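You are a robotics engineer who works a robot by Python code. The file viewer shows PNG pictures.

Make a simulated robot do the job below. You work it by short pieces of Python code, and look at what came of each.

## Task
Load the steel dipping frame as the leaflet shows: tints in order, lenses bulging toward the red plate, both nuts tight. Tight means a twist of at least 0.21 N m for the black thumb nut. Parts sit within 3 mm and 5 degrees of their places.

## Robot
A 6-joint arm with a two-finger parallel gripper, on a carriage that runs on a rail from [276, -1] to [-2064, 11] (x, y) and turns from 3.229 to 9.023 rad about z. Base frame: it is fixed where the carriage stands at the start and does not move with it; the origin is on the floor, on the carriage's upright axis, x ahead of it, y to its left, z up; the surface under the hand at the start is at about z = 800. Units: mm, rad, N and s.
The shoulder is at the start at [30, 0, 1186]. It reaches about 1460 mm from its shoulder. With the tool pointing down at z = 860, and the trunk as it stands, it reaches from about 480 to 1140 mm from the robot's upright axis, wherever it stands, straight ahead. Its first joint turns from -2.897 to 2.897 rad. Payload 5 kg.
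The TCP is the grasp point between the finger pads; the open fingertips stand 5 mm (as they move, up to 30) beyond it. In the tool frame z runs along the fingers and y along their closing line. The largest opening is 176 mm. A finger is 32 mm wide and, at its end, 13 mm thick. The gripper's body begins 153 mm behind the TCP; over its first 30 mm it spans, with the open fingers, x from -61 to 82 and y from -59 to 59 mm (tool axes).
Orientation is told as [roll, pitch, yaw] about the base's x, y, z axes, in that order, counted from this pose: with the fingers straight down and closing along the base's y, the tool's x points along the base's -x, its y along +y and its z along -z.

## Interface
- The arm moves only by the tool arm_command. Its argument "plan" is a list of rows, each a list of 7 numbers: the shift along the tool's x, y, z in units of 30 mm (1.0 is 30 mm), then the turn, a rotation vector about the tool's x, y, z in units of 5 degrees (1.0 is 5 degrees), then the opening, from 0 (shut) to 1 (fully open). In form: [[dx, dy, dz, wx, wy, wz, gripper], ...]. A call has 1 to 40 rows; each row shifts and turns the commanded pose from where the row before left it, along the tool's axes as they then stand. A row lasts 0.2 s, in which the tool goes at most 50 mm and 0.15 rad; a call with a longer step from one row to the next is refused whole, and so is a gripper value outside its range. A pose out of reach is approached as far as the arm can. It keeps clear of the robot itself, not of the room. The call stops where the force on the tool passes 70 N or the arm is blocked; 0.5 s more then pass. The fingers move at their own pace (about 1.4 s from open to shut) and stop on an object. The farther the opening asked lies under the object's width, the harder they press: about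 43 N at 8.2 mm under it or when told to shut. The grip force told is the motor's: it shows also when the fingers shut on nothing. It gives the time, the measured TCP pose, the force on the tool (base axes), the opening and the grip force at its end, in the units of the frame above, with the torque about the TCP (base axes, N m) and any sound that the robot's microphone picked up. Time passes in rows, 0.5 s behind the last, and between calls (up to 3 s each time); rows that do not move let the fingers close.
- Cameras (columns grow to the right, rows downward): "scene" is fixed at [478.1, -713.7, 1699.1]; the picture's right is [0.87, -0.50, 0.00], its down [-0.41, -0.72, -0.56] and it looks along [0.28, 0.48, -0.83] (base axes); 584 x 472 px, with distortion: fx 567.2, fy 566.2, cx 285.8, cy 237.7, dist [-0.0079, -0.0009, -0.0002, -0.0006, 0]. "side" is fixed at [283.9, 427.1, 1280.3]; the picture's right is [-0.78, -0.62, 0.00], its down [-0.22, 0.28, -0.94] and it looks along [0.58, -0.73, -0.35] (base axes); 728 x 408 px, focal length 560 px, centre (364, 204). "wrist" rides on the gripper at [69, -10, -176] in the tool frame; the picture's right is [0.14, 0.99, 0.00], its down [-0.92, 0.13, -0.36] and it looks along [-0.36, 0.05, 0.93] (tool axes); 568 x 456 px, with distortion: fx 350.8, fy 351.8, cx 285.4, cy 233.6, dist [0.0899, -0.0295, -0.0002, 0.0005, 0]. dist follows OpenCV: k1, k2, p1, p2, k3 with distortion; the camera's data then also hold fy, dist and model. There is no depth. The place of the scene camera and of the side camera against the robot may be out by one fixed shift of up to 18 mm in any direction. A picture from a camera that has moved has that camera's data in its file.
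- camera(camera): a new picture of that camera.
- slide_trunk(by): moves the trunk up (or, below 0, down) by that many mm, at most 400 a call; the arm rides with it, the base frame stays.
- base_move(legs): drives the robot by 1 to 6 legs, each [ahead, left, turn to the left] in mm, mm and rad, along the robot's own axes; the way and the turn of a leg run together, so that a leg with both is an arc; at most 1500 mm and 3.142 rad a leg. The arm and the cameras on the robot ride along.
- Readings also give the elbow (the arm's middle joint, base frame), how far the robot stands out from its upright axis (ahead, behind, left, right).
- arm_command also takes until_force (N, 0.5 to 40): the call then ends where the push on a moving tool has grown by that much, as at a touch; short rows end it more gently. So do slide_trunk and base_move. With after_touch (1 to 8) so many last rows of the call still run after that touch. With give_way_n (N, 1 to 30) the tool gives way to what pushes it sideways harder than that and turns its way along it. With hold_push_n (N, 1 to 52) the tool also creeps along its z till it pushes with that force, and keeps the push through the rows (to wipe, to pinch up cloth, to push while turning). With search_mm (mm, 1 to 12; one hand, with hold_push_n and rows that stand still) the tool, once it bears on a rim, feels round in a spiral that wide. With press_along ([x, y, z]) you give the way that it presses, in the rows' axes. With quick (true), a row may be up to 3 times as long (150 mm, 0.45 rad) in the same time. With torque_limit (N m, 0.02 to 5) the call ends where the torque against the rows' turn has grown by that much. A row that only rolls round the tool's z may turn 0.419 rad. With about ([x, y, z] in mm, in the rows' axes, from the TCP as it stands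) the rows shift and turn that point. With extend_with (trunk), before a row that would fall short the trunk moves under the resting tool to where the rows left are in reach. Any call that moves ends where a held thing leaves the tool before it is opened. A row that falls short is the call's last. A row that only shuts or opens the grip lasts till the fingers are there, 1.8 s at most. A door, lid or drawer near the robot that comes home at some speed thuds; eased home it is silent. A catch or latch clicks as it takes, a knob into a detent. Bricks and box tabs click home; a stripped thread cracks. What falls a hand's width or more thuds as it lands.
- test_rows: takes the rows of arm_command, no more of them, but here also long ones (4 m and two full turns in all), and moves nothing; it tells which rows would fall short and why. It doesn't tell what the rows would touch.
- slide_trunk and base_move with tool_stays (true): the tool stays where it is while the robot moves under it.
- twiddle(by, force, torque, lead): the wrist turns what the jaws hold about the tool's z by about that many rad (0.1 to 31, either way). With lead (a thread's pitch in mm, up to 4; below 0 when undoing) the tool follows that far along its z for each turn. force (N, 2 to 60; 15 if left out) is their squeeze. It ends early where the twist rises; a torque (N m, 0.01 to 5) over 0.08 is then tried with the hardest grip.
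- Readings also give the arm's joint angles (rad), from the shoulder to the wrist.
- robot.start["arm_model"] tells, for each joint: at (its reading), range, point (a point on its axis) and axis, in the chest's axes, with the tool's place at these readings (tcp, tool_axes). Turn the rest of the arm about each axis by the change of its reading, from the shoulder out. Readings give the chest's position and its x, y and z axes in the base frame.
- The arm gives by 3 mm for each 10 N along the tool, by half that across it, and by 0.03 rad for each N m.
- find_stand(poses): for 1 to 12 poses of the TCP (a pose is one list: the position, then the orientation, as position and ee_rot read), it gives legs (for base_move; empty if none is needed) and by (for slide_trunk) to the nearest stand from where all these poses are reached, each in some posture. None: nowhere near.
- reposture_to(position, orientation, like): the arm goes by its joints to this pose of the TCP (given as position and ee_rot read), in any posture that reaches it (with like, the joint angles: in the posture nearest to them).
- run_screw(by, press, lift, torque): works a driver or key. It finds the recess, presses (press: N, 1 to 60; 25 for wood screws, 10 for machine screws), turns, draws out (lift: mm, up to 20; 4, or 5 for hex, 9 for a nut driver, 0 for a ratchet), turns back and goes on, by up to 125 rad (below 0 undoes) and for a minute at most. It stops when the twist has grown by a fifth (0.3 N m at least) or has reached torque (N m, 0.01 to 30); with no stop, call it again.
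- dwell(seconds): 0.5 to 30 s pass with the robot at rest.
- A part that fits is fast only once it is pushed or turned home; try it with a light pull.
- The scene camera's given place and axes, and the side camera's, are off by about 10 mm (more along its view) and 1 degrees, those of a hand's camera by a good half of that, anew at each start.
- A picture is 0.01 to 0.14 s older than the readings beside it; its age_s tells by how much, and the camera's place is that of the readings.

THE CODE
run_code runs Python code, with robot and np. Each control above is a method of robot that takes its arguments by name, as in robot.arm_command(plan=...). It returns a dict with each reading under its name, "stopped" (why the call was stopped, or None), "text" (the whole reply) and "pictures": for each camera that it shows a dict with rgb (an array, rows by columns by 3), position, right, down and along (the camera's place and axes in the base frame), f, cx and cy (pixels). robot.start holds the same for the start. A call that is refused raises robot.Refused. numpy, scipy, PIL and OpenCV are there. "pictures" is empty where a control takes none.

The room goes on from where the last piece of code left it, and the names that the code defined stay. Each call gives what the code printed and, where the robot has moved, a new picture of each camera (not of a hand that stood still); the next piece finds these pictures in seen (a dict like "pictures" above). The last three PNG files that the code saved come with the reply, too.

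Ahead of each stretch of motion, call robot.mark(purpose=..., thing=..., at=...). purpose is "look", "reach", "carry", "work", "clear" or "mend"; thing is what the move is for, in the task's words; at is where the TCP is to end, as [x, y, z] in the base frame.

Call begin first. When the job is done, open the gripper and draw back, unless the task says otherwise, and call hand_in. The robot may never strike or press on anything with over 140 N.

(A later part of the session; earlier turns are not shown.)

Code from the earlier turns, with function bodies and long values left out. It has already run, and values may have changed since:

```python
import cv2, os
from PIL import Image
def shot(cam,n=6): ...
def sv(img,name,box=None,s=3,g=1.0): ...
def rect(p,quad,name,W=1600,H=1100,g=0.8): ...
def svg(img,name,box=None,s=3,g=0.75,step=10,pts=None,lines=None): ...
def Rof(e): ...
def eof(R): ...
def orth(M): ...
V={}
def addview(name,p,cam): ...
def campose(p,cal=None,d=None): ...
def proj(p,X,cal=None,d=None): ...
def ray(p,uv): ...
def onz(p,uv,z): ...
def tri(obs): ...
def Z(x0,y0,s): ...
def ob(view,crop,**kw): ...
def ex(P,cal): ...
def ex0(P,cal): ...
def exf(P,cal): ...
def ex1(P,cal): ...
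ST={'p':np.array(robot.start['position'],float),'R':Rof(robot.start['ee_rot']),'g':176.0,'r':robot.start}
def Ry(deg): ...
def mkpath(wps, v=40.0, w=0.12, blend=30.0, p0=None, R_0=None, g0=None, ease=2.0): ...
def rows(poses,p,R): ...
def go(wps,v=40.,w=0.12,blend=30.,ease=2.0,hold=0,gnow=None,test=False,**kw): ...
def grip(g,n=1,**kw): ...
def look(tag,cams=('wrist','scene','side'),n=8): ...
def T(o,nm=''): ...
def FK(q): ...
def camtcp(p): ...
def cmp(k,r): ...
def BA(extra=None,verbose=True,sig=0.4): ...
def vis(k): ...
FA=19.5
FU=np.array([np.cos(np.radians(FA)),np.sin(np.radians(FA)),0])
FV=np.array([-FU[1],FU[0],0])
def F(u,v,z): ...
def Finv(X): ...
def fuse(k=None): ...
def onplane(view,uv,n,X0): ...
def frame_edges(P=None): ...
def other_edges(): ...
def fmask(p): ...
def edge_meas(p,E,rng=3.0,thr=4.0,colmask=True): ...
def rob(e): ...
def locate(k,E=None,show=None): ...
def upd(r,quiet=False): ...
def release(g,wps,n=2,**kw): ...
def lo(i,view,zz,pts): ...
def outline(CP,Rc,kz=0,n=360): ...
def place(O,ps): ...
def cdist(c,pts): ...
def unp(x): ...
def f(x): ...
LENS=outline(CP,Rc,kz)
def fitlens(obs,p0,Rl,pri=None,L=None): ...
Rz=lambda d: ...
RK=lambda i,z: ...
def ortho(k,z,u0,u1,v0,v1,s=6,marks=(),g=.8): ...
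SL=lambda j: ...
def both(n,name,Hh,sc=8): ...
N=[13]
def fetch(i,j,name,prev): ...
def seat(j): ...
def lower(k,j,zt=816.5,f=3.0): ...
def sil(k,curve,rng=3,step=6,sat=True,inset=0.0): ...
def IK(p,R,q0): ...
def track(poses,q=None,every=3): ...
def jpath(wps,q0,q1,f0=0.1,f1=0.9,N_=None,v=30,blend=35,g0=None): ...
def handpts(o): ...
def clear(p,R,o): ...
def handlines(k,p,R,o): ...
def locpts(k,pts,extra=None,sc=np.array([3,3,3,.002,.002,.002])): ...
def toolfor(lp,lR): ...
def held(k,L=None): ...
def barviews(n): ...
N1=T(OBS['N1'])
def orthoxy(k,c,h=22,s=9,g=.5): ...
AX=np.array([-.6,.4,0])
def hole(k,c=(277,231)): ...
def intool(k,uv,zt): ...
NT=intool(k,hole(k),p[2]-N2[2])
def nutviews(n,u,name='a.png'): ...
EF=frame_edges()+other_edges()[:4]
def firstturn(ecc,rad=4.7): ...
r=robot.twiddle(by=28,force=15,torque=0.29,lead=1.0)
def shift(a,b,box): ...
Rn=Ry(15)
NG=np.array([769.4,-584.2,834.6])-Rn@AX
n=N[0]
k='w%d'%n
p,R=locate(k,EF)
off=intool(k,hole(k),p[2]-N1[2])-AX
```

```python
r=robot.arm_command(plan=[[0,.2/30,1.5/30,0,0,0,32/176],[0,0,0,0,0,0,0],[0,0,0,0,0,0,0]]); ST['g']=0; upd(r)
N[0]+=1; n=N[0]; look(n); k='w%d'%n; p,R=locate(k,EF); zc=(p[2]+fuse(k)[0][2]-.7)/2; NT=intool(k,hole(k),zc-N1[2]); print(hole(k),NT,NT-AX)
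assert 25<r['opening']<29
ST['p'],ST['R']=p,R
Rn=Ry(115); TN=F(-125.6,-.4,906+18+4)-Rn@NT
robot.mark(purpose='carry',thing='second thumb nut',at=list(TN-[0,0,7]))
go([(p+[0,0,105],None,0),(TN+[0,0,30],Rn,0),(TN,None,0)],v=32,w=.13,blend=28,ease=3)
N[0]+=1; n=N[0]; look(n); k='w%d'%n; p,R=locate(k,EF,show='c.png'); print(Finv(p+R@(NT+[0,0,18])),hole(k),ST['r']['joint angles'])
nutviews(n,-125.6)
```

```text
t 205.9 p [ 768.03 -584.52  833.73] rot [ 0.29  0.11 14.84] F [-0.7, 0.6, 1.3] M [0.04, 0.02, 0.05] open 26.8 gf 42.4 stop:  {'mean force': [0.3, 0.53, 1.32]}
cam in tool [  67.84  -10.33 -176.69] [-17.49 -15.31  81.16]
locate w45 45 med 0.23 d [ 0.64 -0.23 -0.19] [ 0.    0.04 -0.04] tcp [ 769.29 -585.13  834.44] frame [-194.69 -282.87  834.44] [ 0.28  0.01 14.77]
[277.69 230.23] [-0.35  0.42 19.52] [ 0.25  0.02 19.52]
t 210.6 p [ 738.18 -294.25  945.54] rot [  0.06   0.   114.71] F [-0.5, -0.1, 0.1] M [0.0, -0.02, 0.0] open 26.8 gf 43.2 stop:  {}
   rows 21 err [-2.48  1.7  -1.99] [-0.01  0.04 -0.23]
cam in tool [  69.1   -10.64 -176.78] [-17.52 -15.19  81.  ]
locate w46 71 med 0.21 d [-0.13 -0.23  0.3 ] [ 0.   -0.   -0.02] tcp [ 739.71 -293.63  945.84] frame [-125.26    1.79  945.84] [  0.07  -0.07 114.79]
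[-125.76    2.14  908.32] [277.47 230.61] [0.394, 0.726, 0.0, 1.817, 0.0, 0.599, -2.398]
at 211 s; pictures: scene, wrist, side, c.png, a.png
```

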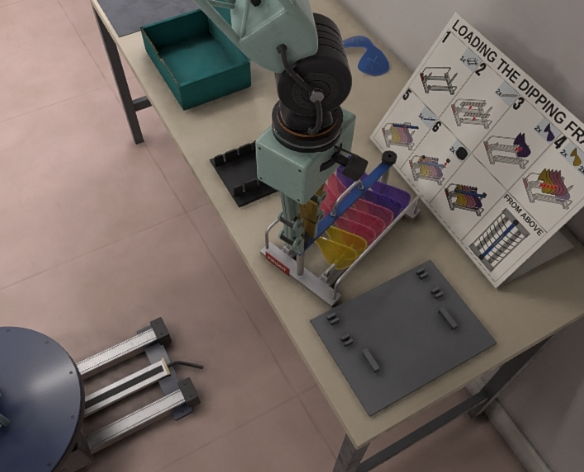

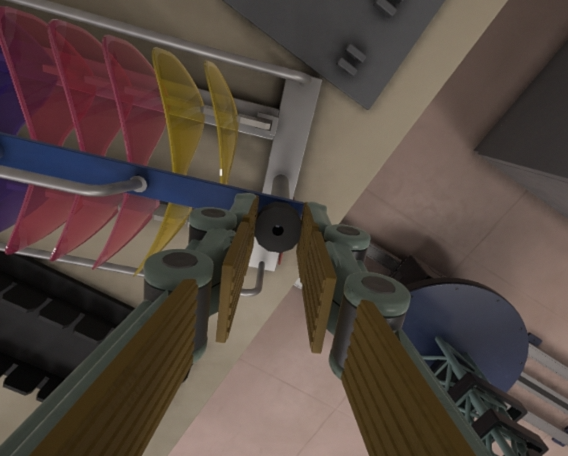

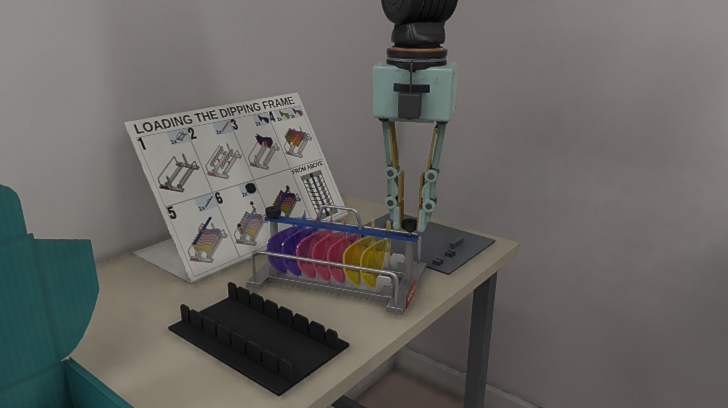

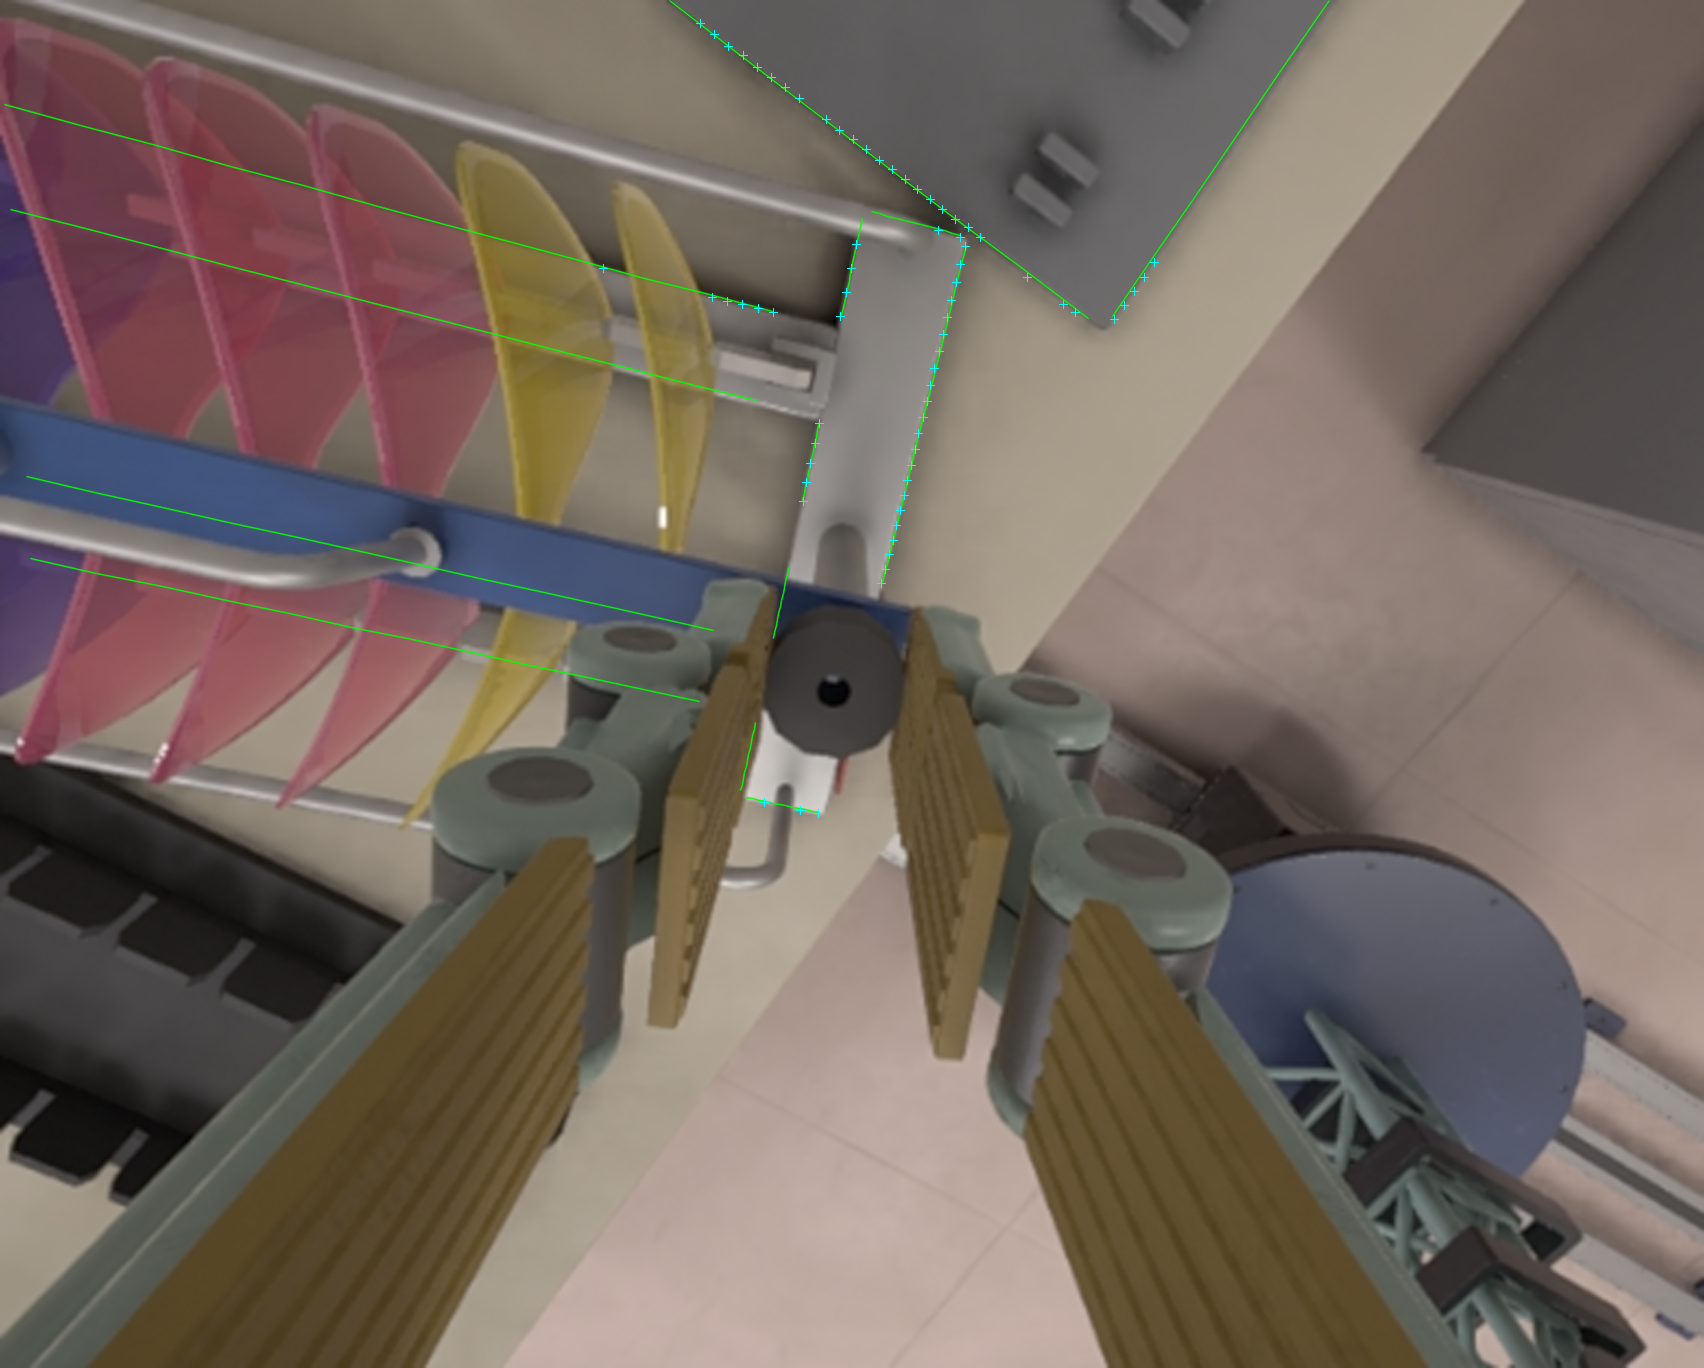

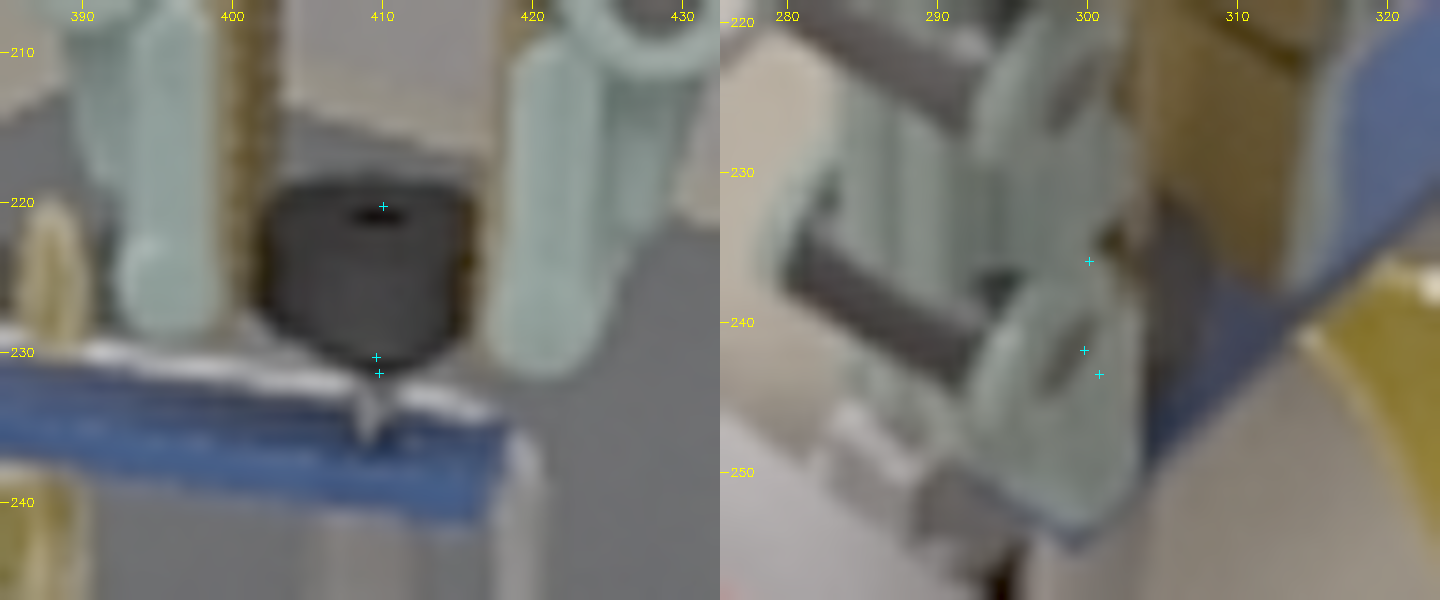

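```python
ST['p'],ST['R']=vis('w46'); p=ST['p'].copy(); d=-1.9*FV+.2*FU
go([(p+d,None,0),(p+d+[0,0,-6.5],None,0)],v=1.3,ease=1,blend=.4,until_force=3)
N[0]+=1; n=N[0]; look(n); k='w%d'%n; p,R=locate(k,EF); print(Finv(p+R@(NT+[0,0,18])),hole(k))
nutviews(n,-125.6)
```

```text
t 212.9 p [ 739.34 -296.75  938.98] rot [ -0.11   0.   115.45] F [-0.2, -0.4, 0.1] M [0.0, 0.01, 0.02] open 25.8 gf 42.7 stop: stopped in row 8: the force on the tool changed by as much as was aske {}
   rows 8 err [-1.2  -1.4  -0.36] [-0.01 -0.14  0.64]
cam in tool [  68.3    -9.37 -175.02] [-17.5  -15.13  81.08]
locate w47 90 med 0.31 d [-0.66 -1.    0.37] [ 0.02 -0.02 -0.06] tcp [ 740.32 -296.42  937.09] frame [-125.61   -1.04  937.09] [ -0.01  -0.   115.42]
[-126.06   -0.74  899.57] [277.25 230.61]
at 213 s; pictures: scene, wrist, side, a.png
```

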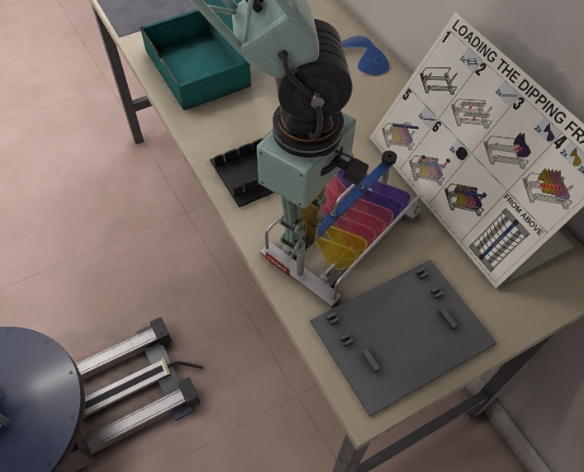

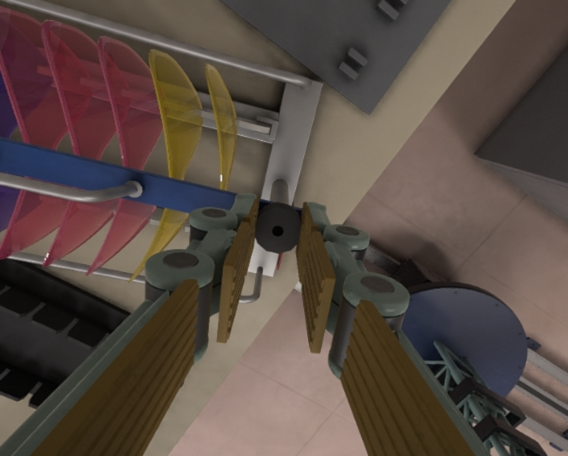

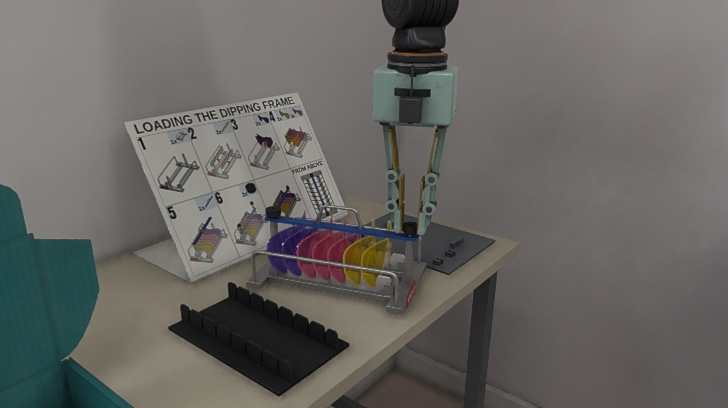

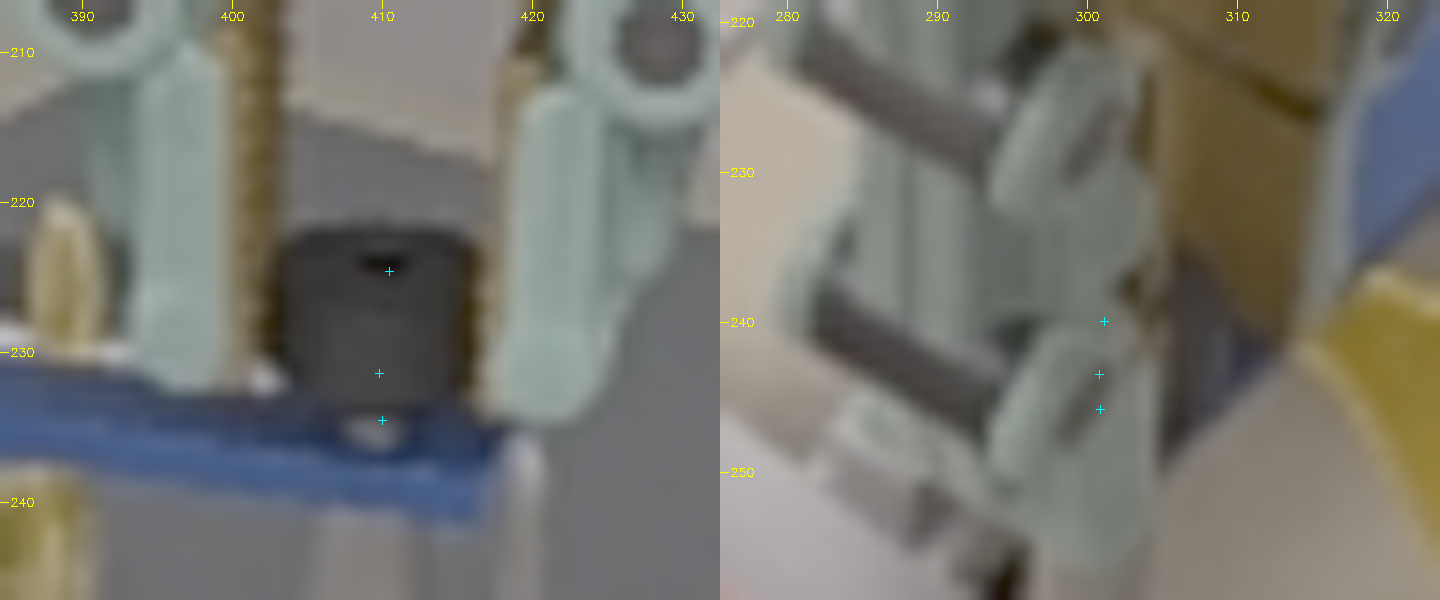

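```python
print('frame shift px',shift('sc37','sc46',(256,232,275,280)),shift('sc37','sc47',(256,232,275,280)))
robot.mark(purpose='work',thing='second thumb nut',at=list(F(-125.6,0,935)))
r=firstturn(0.1)
N[0]+=1; n=N[0]; look(n); k='w%d'%n; p,R=locate(k,EF); print(Finv(p+R@(NT+[0,0,18])),hole(k)); nutviews(n,-125.6)
```

```text
frame shift px [0.06 0.03] [0.1  0.12]
t 218.3 p [ 740.4  -296.44  937.66] rot [  -0.23    0.11 -154.35] F [0.8, 3.8, 5.1] M [0.02, -0.03, 0.01] open 25.8 gf 42.8 stop:  {}
 [0.396, 0.737, 0.0, 1.813, 0.005, 0.593, 2.293]
cam in tool [  68.79  -11.32 -176.49] [-17.47 -15.18  81.04]
locate w48 61 med 0.11 d [ 0.89 -0.21  0.31] [ 0.01  0.02 -0.01] tcp [ 739.83 -295.17  937.62] frame [-125.66    0.3   937.62] [  -0.17    0.07 -154.35]
[-125.93   -0.04  900.09] [275.17 229.13]
at 218 s; pictures: scene, wrist, side, a.png
```

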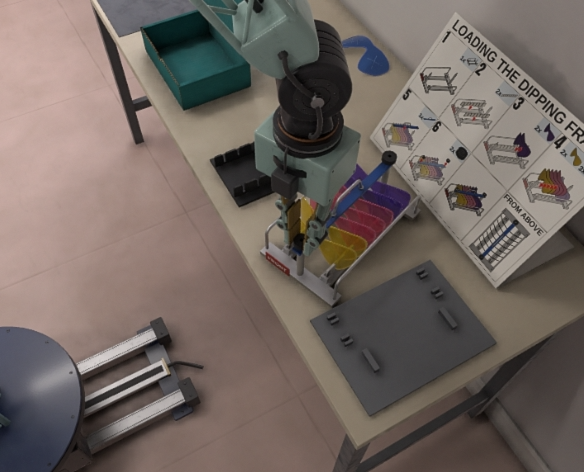

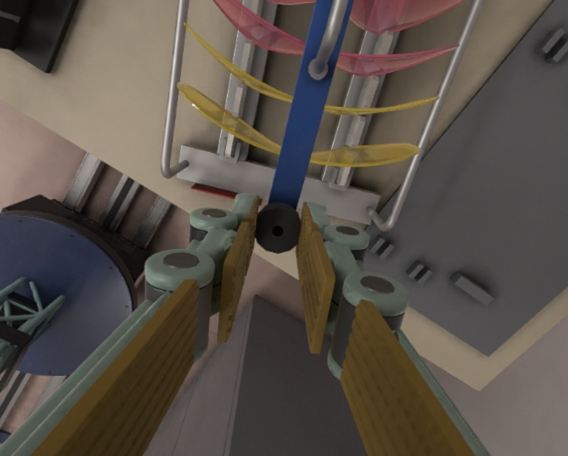

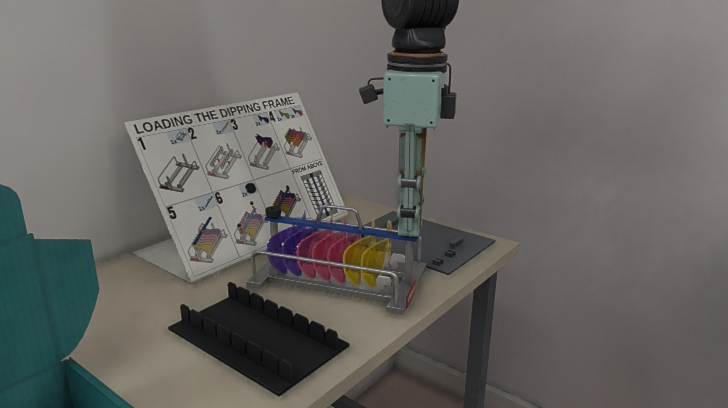

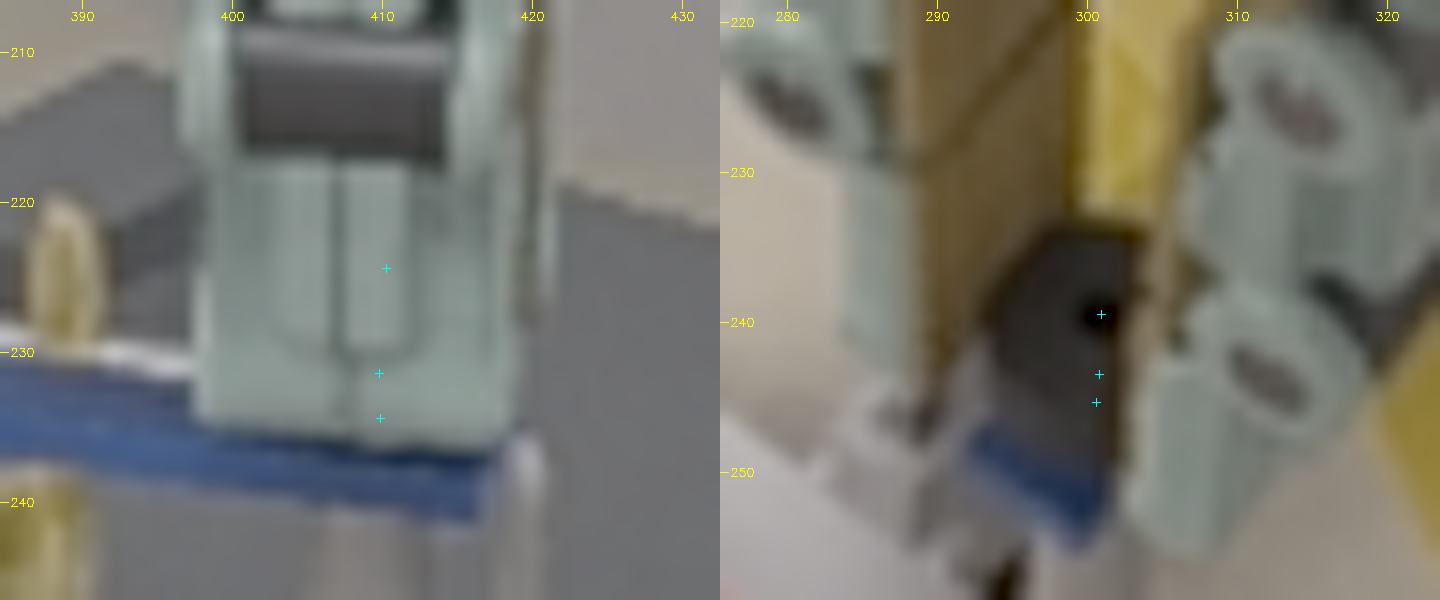

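```python
r=robot.twiddle(by=28,force=15,torque=0.29,lead=1.0); upd(r); print(r['text'][-250:]); ST['g']=r['opening']
N[0]+=1; n=N[0]; look(n); k='w%d'%n; p,R=locate(k,EF); print(hole(k)); nutviews(n,-125.6)
print('frame shift px',shift('sc37','sc%d'%n,(256,232,275,280)),shift('sd37','sd%d'%n,(243,250,266,292)))
svg(V['sd%d'%n],'b.png',(240,190,440,320),7);
```

```text
t 279.6 p [ 739.33 -297.67  934.52] rot [ -0.34  -0.11 -37.99] F [-0.2, 0.2, -0.2] M [-0.02, 0.0, -0.02] open 40.0 gf 0.0 stop: the twist at the wrist rose to the torque asked for {'mean force': [-0.11, -0.13, -0.28], 'fingers rolled': 20.647, 'strokes': 9}
-1.8, -0.004]
stands out: [809.0, 2295.0, 356.0, 367.0]
chest position: [0.2, -0.4, 1185.9]
chest axes: [[1.0, 0.0, 0.0], [0.0, 1.0, 0.0], [0.0, 0.0, 1.0]]
fingers rolled: 20.647
strokes: 9
stopped: the twist at the wrist rose to the torque asked for
cam in tool [  69.32   -7.54 -175.49] [-17.51 -15.18  81.02]
locate w49 93 med 0.23 d [ 0.66 -0.62  0.75] [ 0.06  0.04 -0.09] tcp [ 740.05 -295.35  932.86] frame [-125.51    0.06  932.86] [ -0.26  -0.19 -37.86]
[277.29 230.44]
frame shift px [0.27 0.37] [0.01 0.05]
at 280 s; pictures: scene, wrist, side, a.png, b.png
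```

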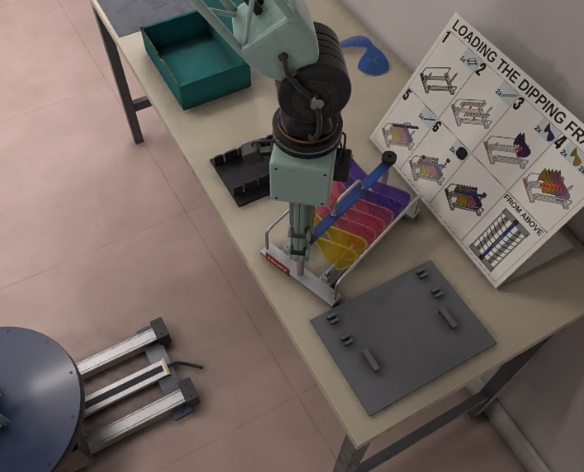

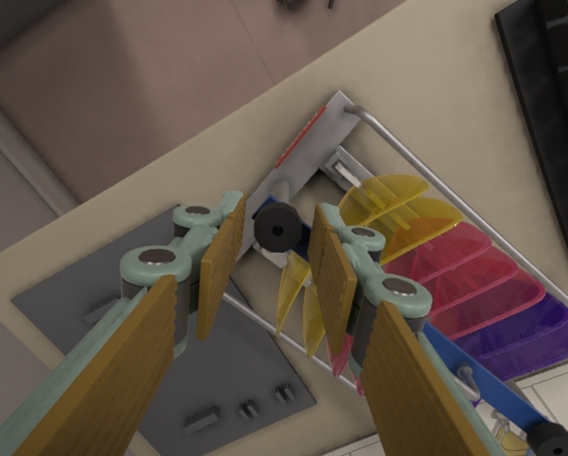

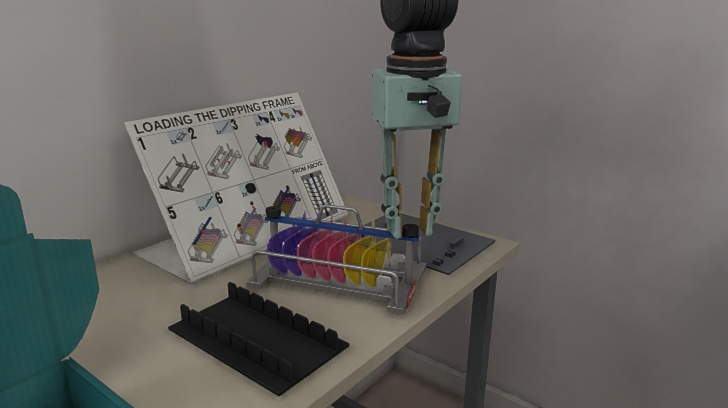

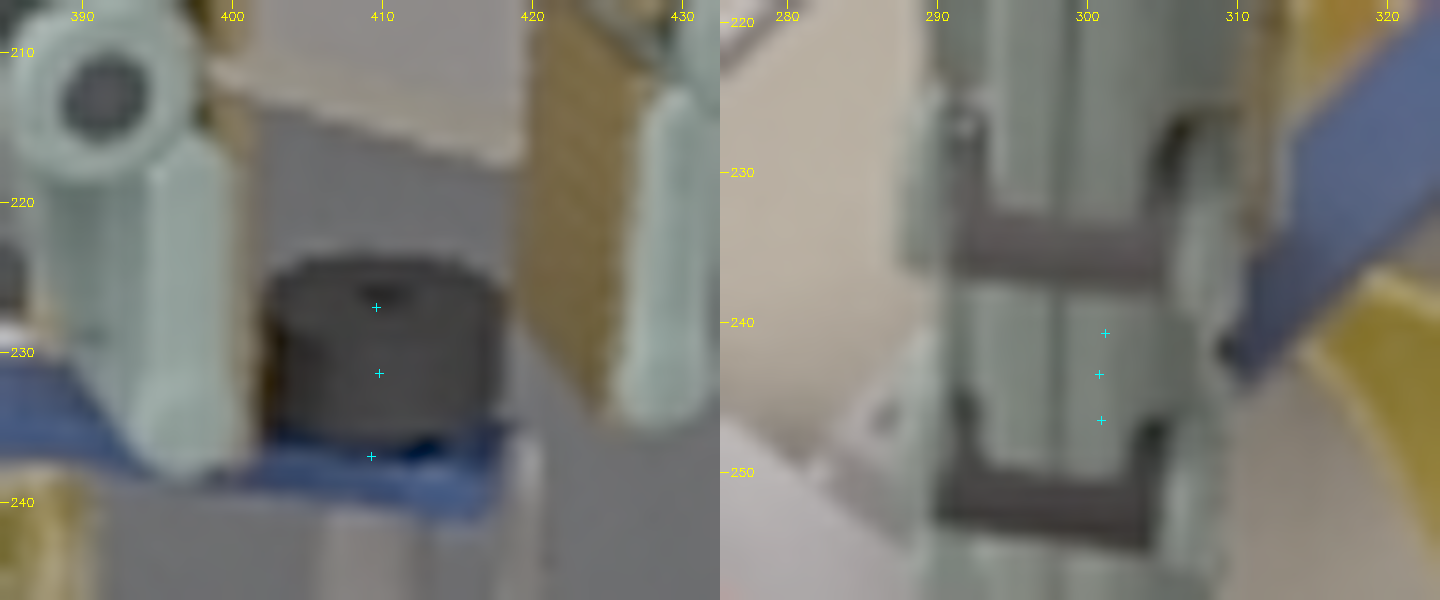

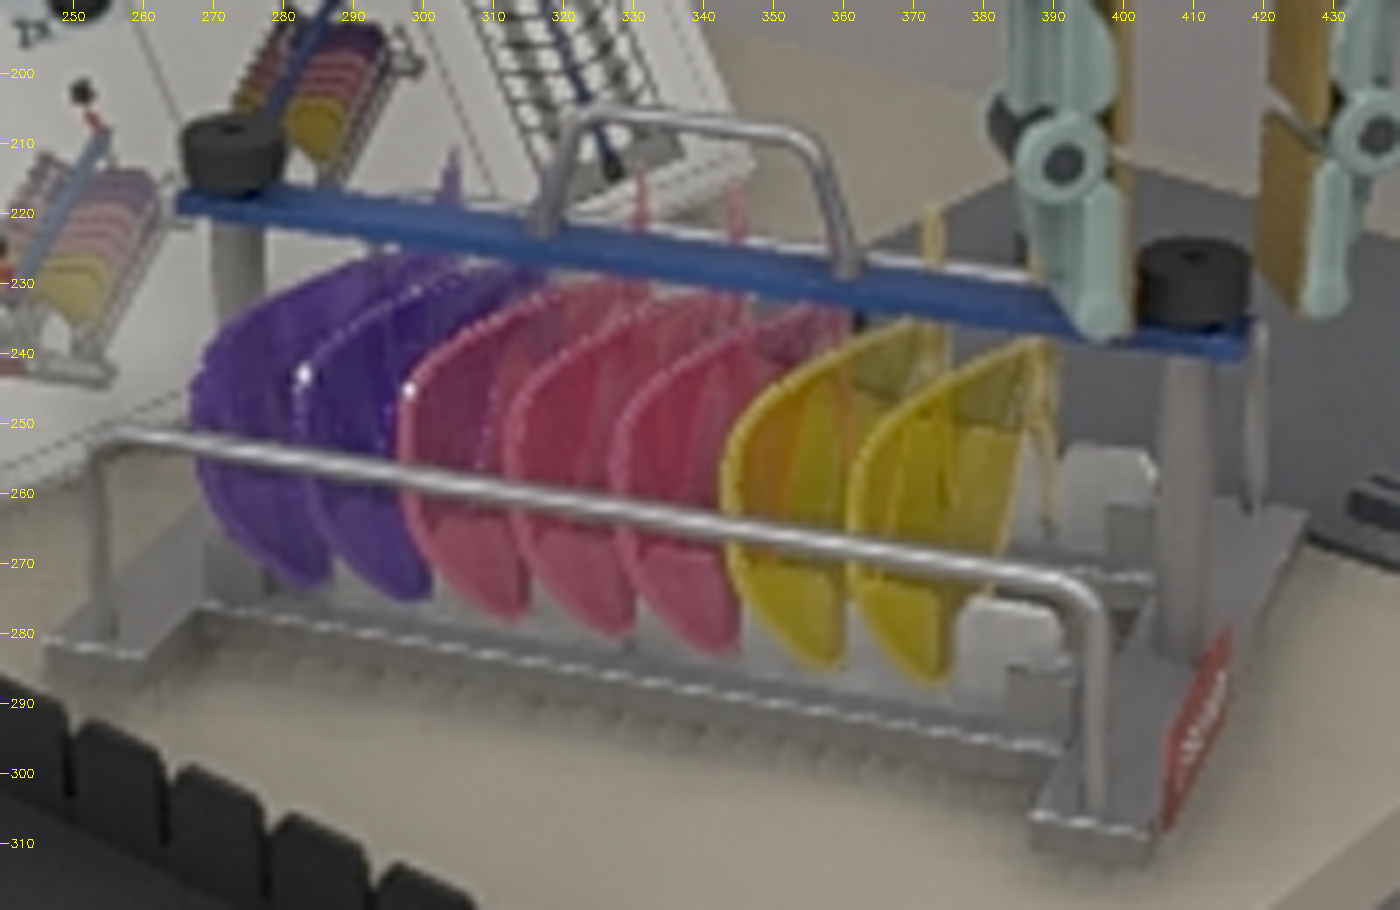

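```python
p=fuse('w49')[0].copy()
robot.mark(purpose='clear',thing='second thumb nut',at=list(p+[0,0,150]))
go([(p+[0,0,40],None,42),(p+[0,0,150],None,176)],v=25,ease=2,hold=1)
N[0]+=1; n=N[0]; look(n); k='w%d'%n; locate(k,EF)
PF_=[np.r_[F(27*(j-4)-7.5,0,889.5),0,0,FA] for j in range(1,8)]
svg(V[k],'a.png',None,3,step=0,lines=[proj(k,place(LENS,q)) for q in PF_])
svg(V['sc%d'%n],'b.png',(250,140,430,315),7)
svg(V['sd%d'%n],'c.png',(240,190,440,320),7,lines=[proj('sd0',place(LENS,q)) for q in PF_]);
```

```text
t 281.8 p [ 738.21 -297.01 1085.49] rot [ -0.11  -0.06 -37.76] F [-0.6, 0.5, -0.1] M [-0.03, -0.02, -0.01] open 176.0 gf 0.1 stop:  {}
   rows 10 err [-1.37  0.19  1.19] [0.2  0.07 0.18]
cam in tool [  68.16   -9.51 -175.23] [-17.47 -15.23  81.13]
locate w50 237 med 0.28 d [-0.35  0.58  1.72] [ 0.02  0.07 -0.01] tcp [ 739.43 -298.74 1083.18] frame [-127.23   -2.94 1083.18] [ -0.1   -0.07 -37.86]
at 282 s; pictures: scene, wrist, side, a.png, b.png, c.png
```

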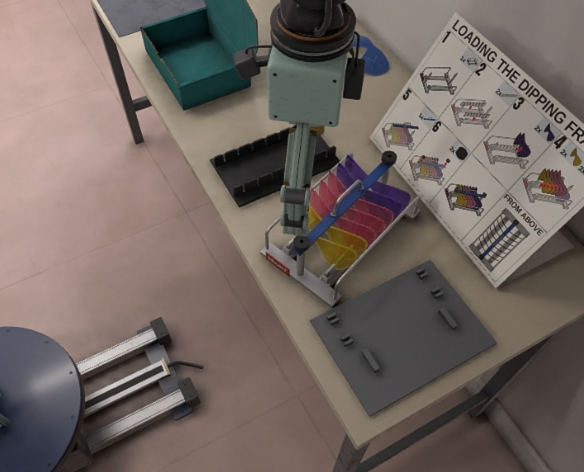

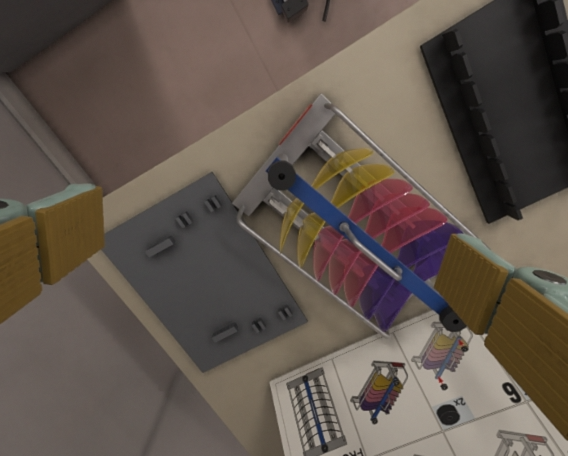

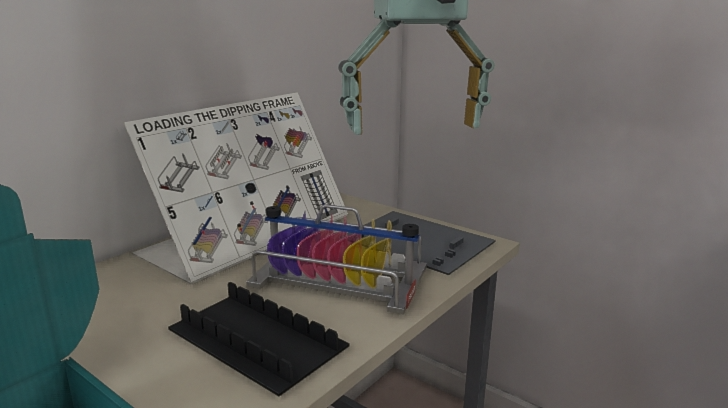

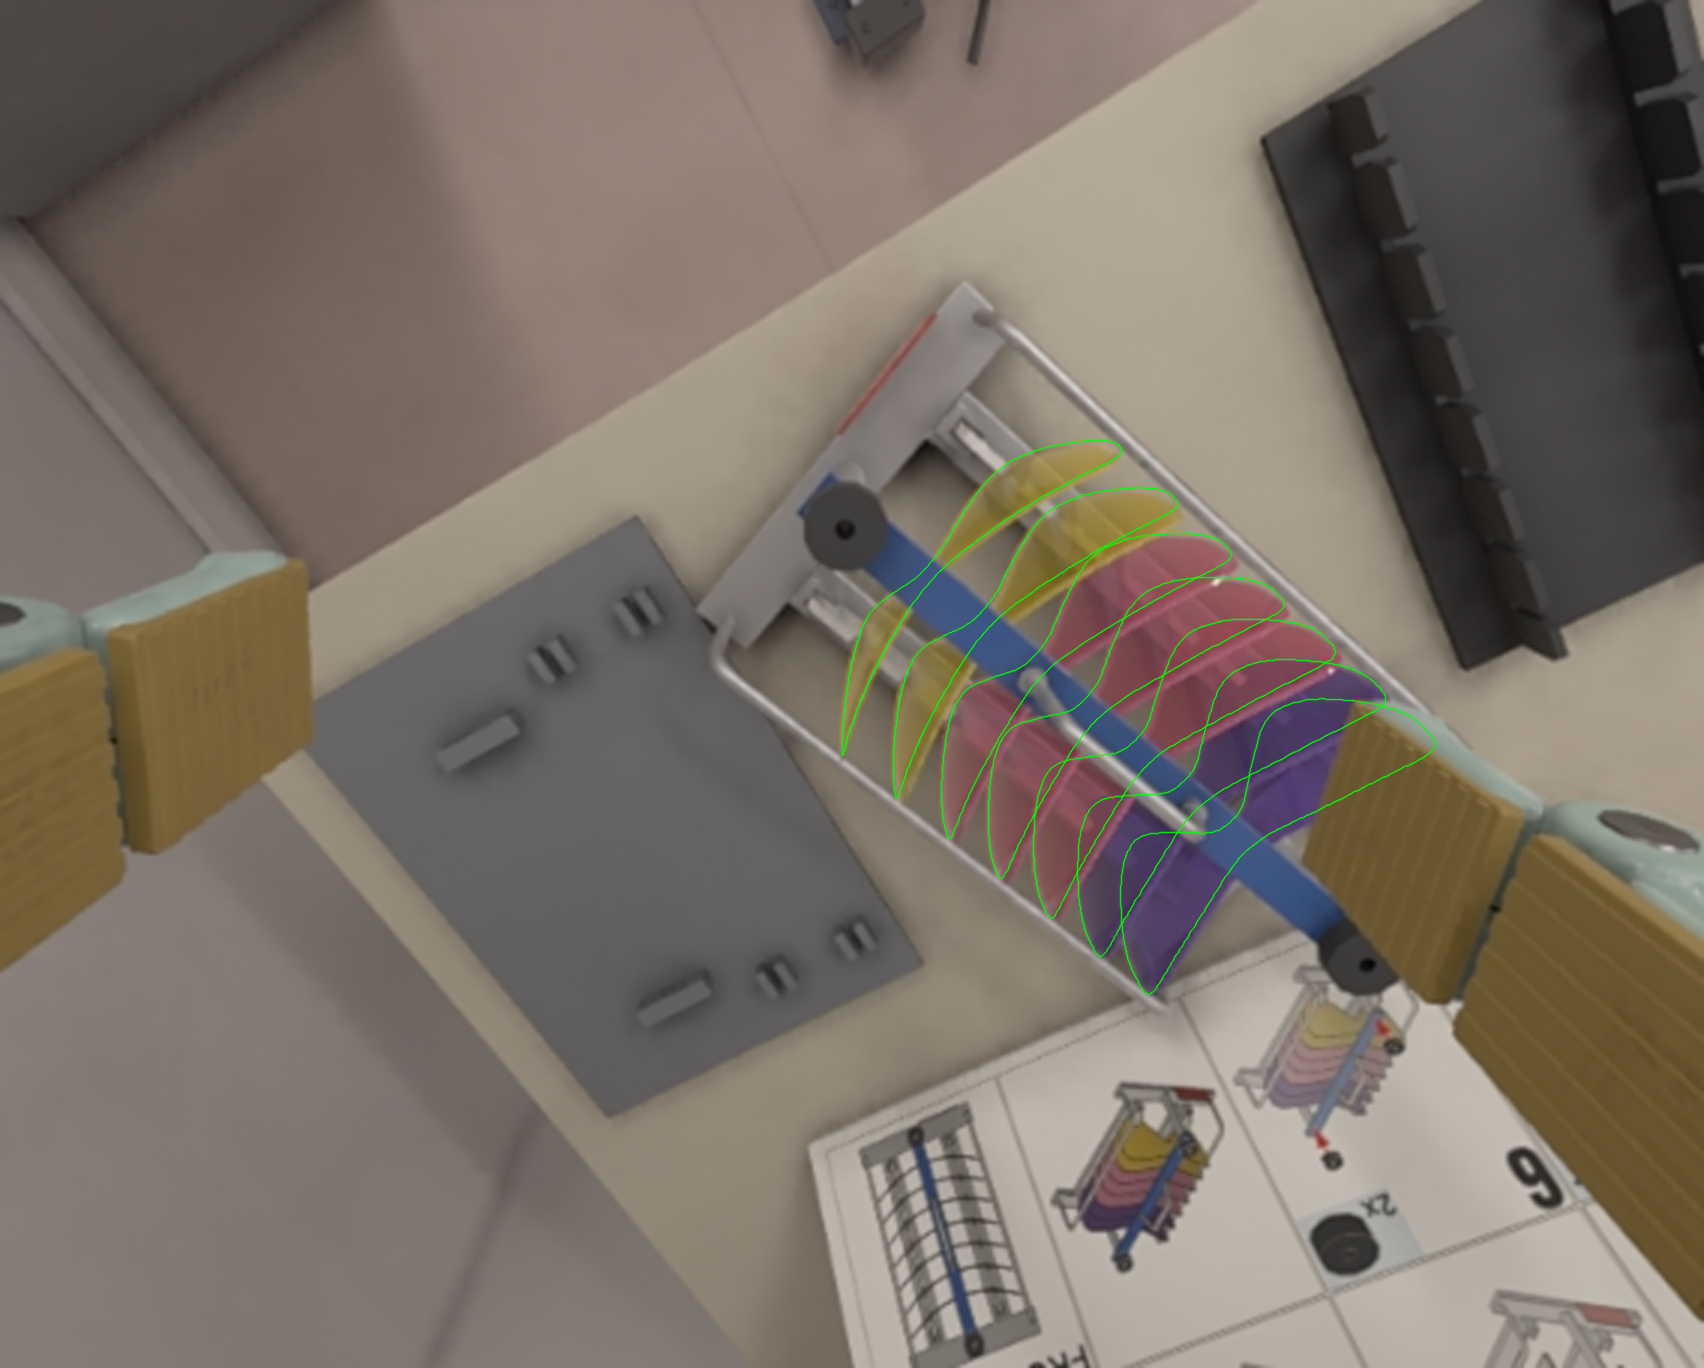

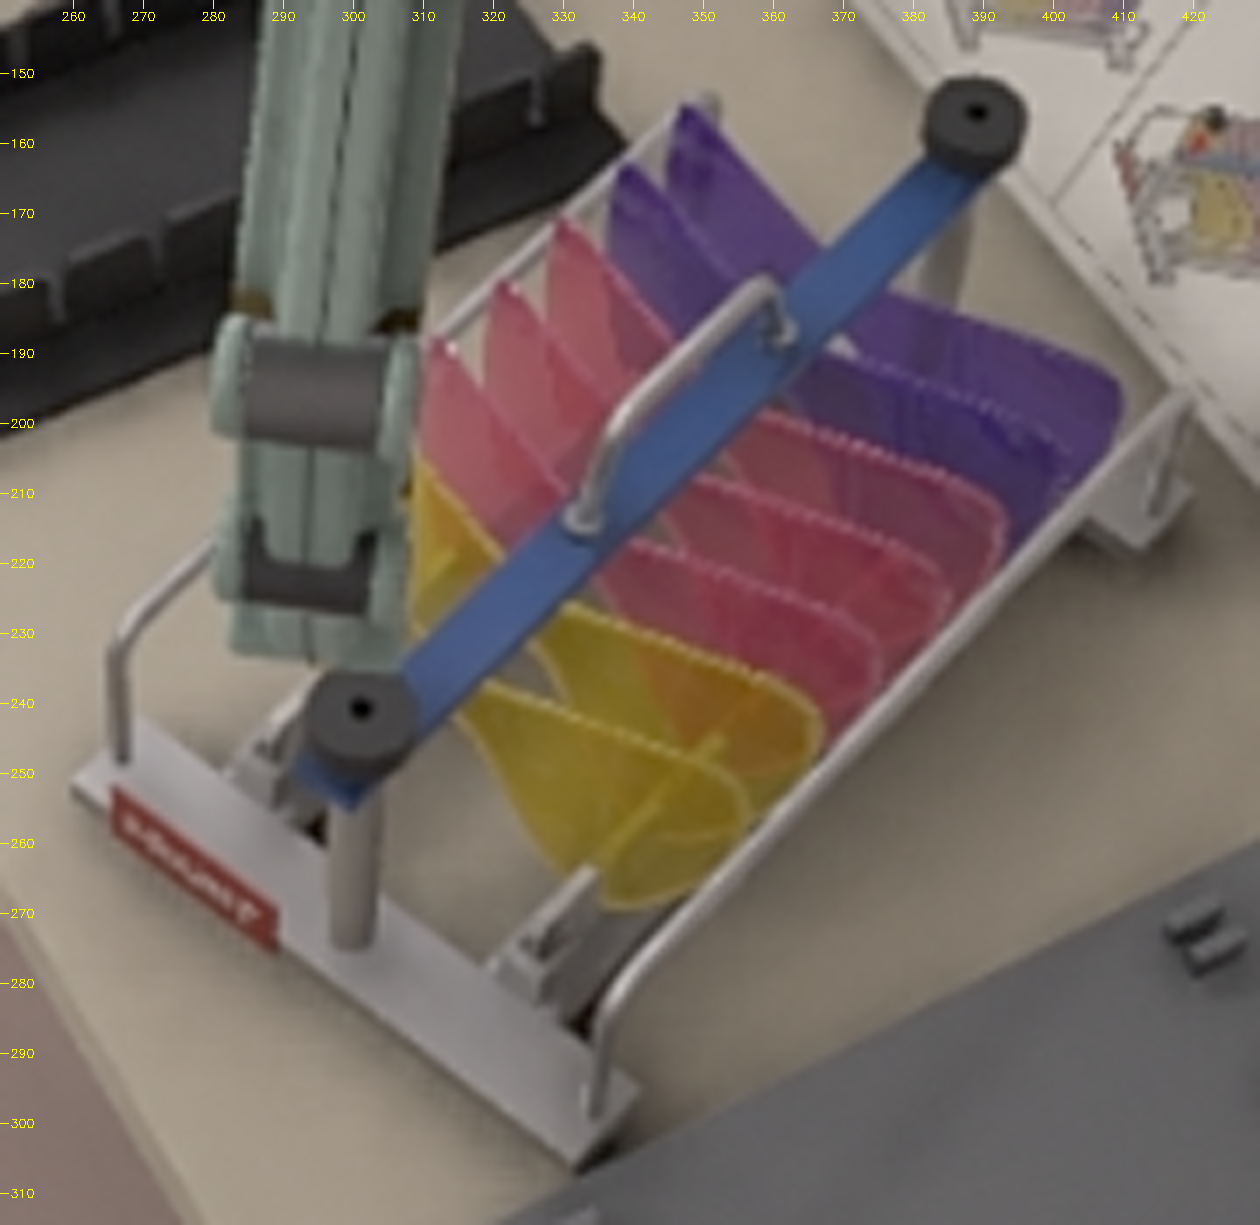

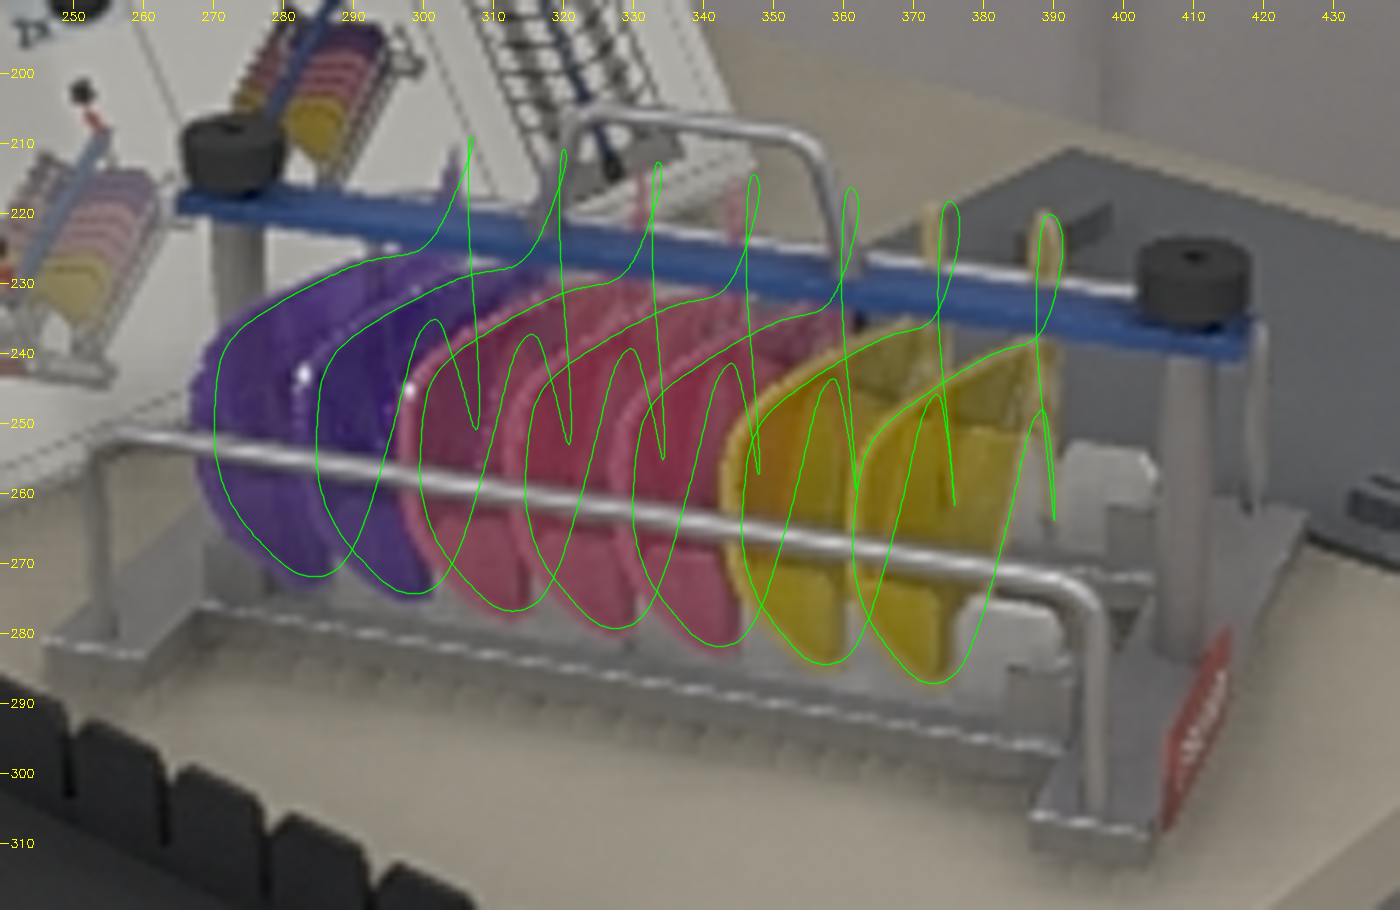

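```python
mk=[(27*(j-4)-0.7,v) for j in range(1,8) for v in (43,-43)]
rowsI=[]
for k,v in (('w46',-43),('w47',-43),('w41',-43),('w50',-43),('w49',43),('w43',43),('w50',43)):
    rowsI.append(ortho(k,896.9,-100,100,v-9,v+9,8,mk,g=.7)[:140,:1600])
Image.fromarray(np.vstack(rowsI)).save('a.png')
```

```text
at 282 s; pictures: a.png
```

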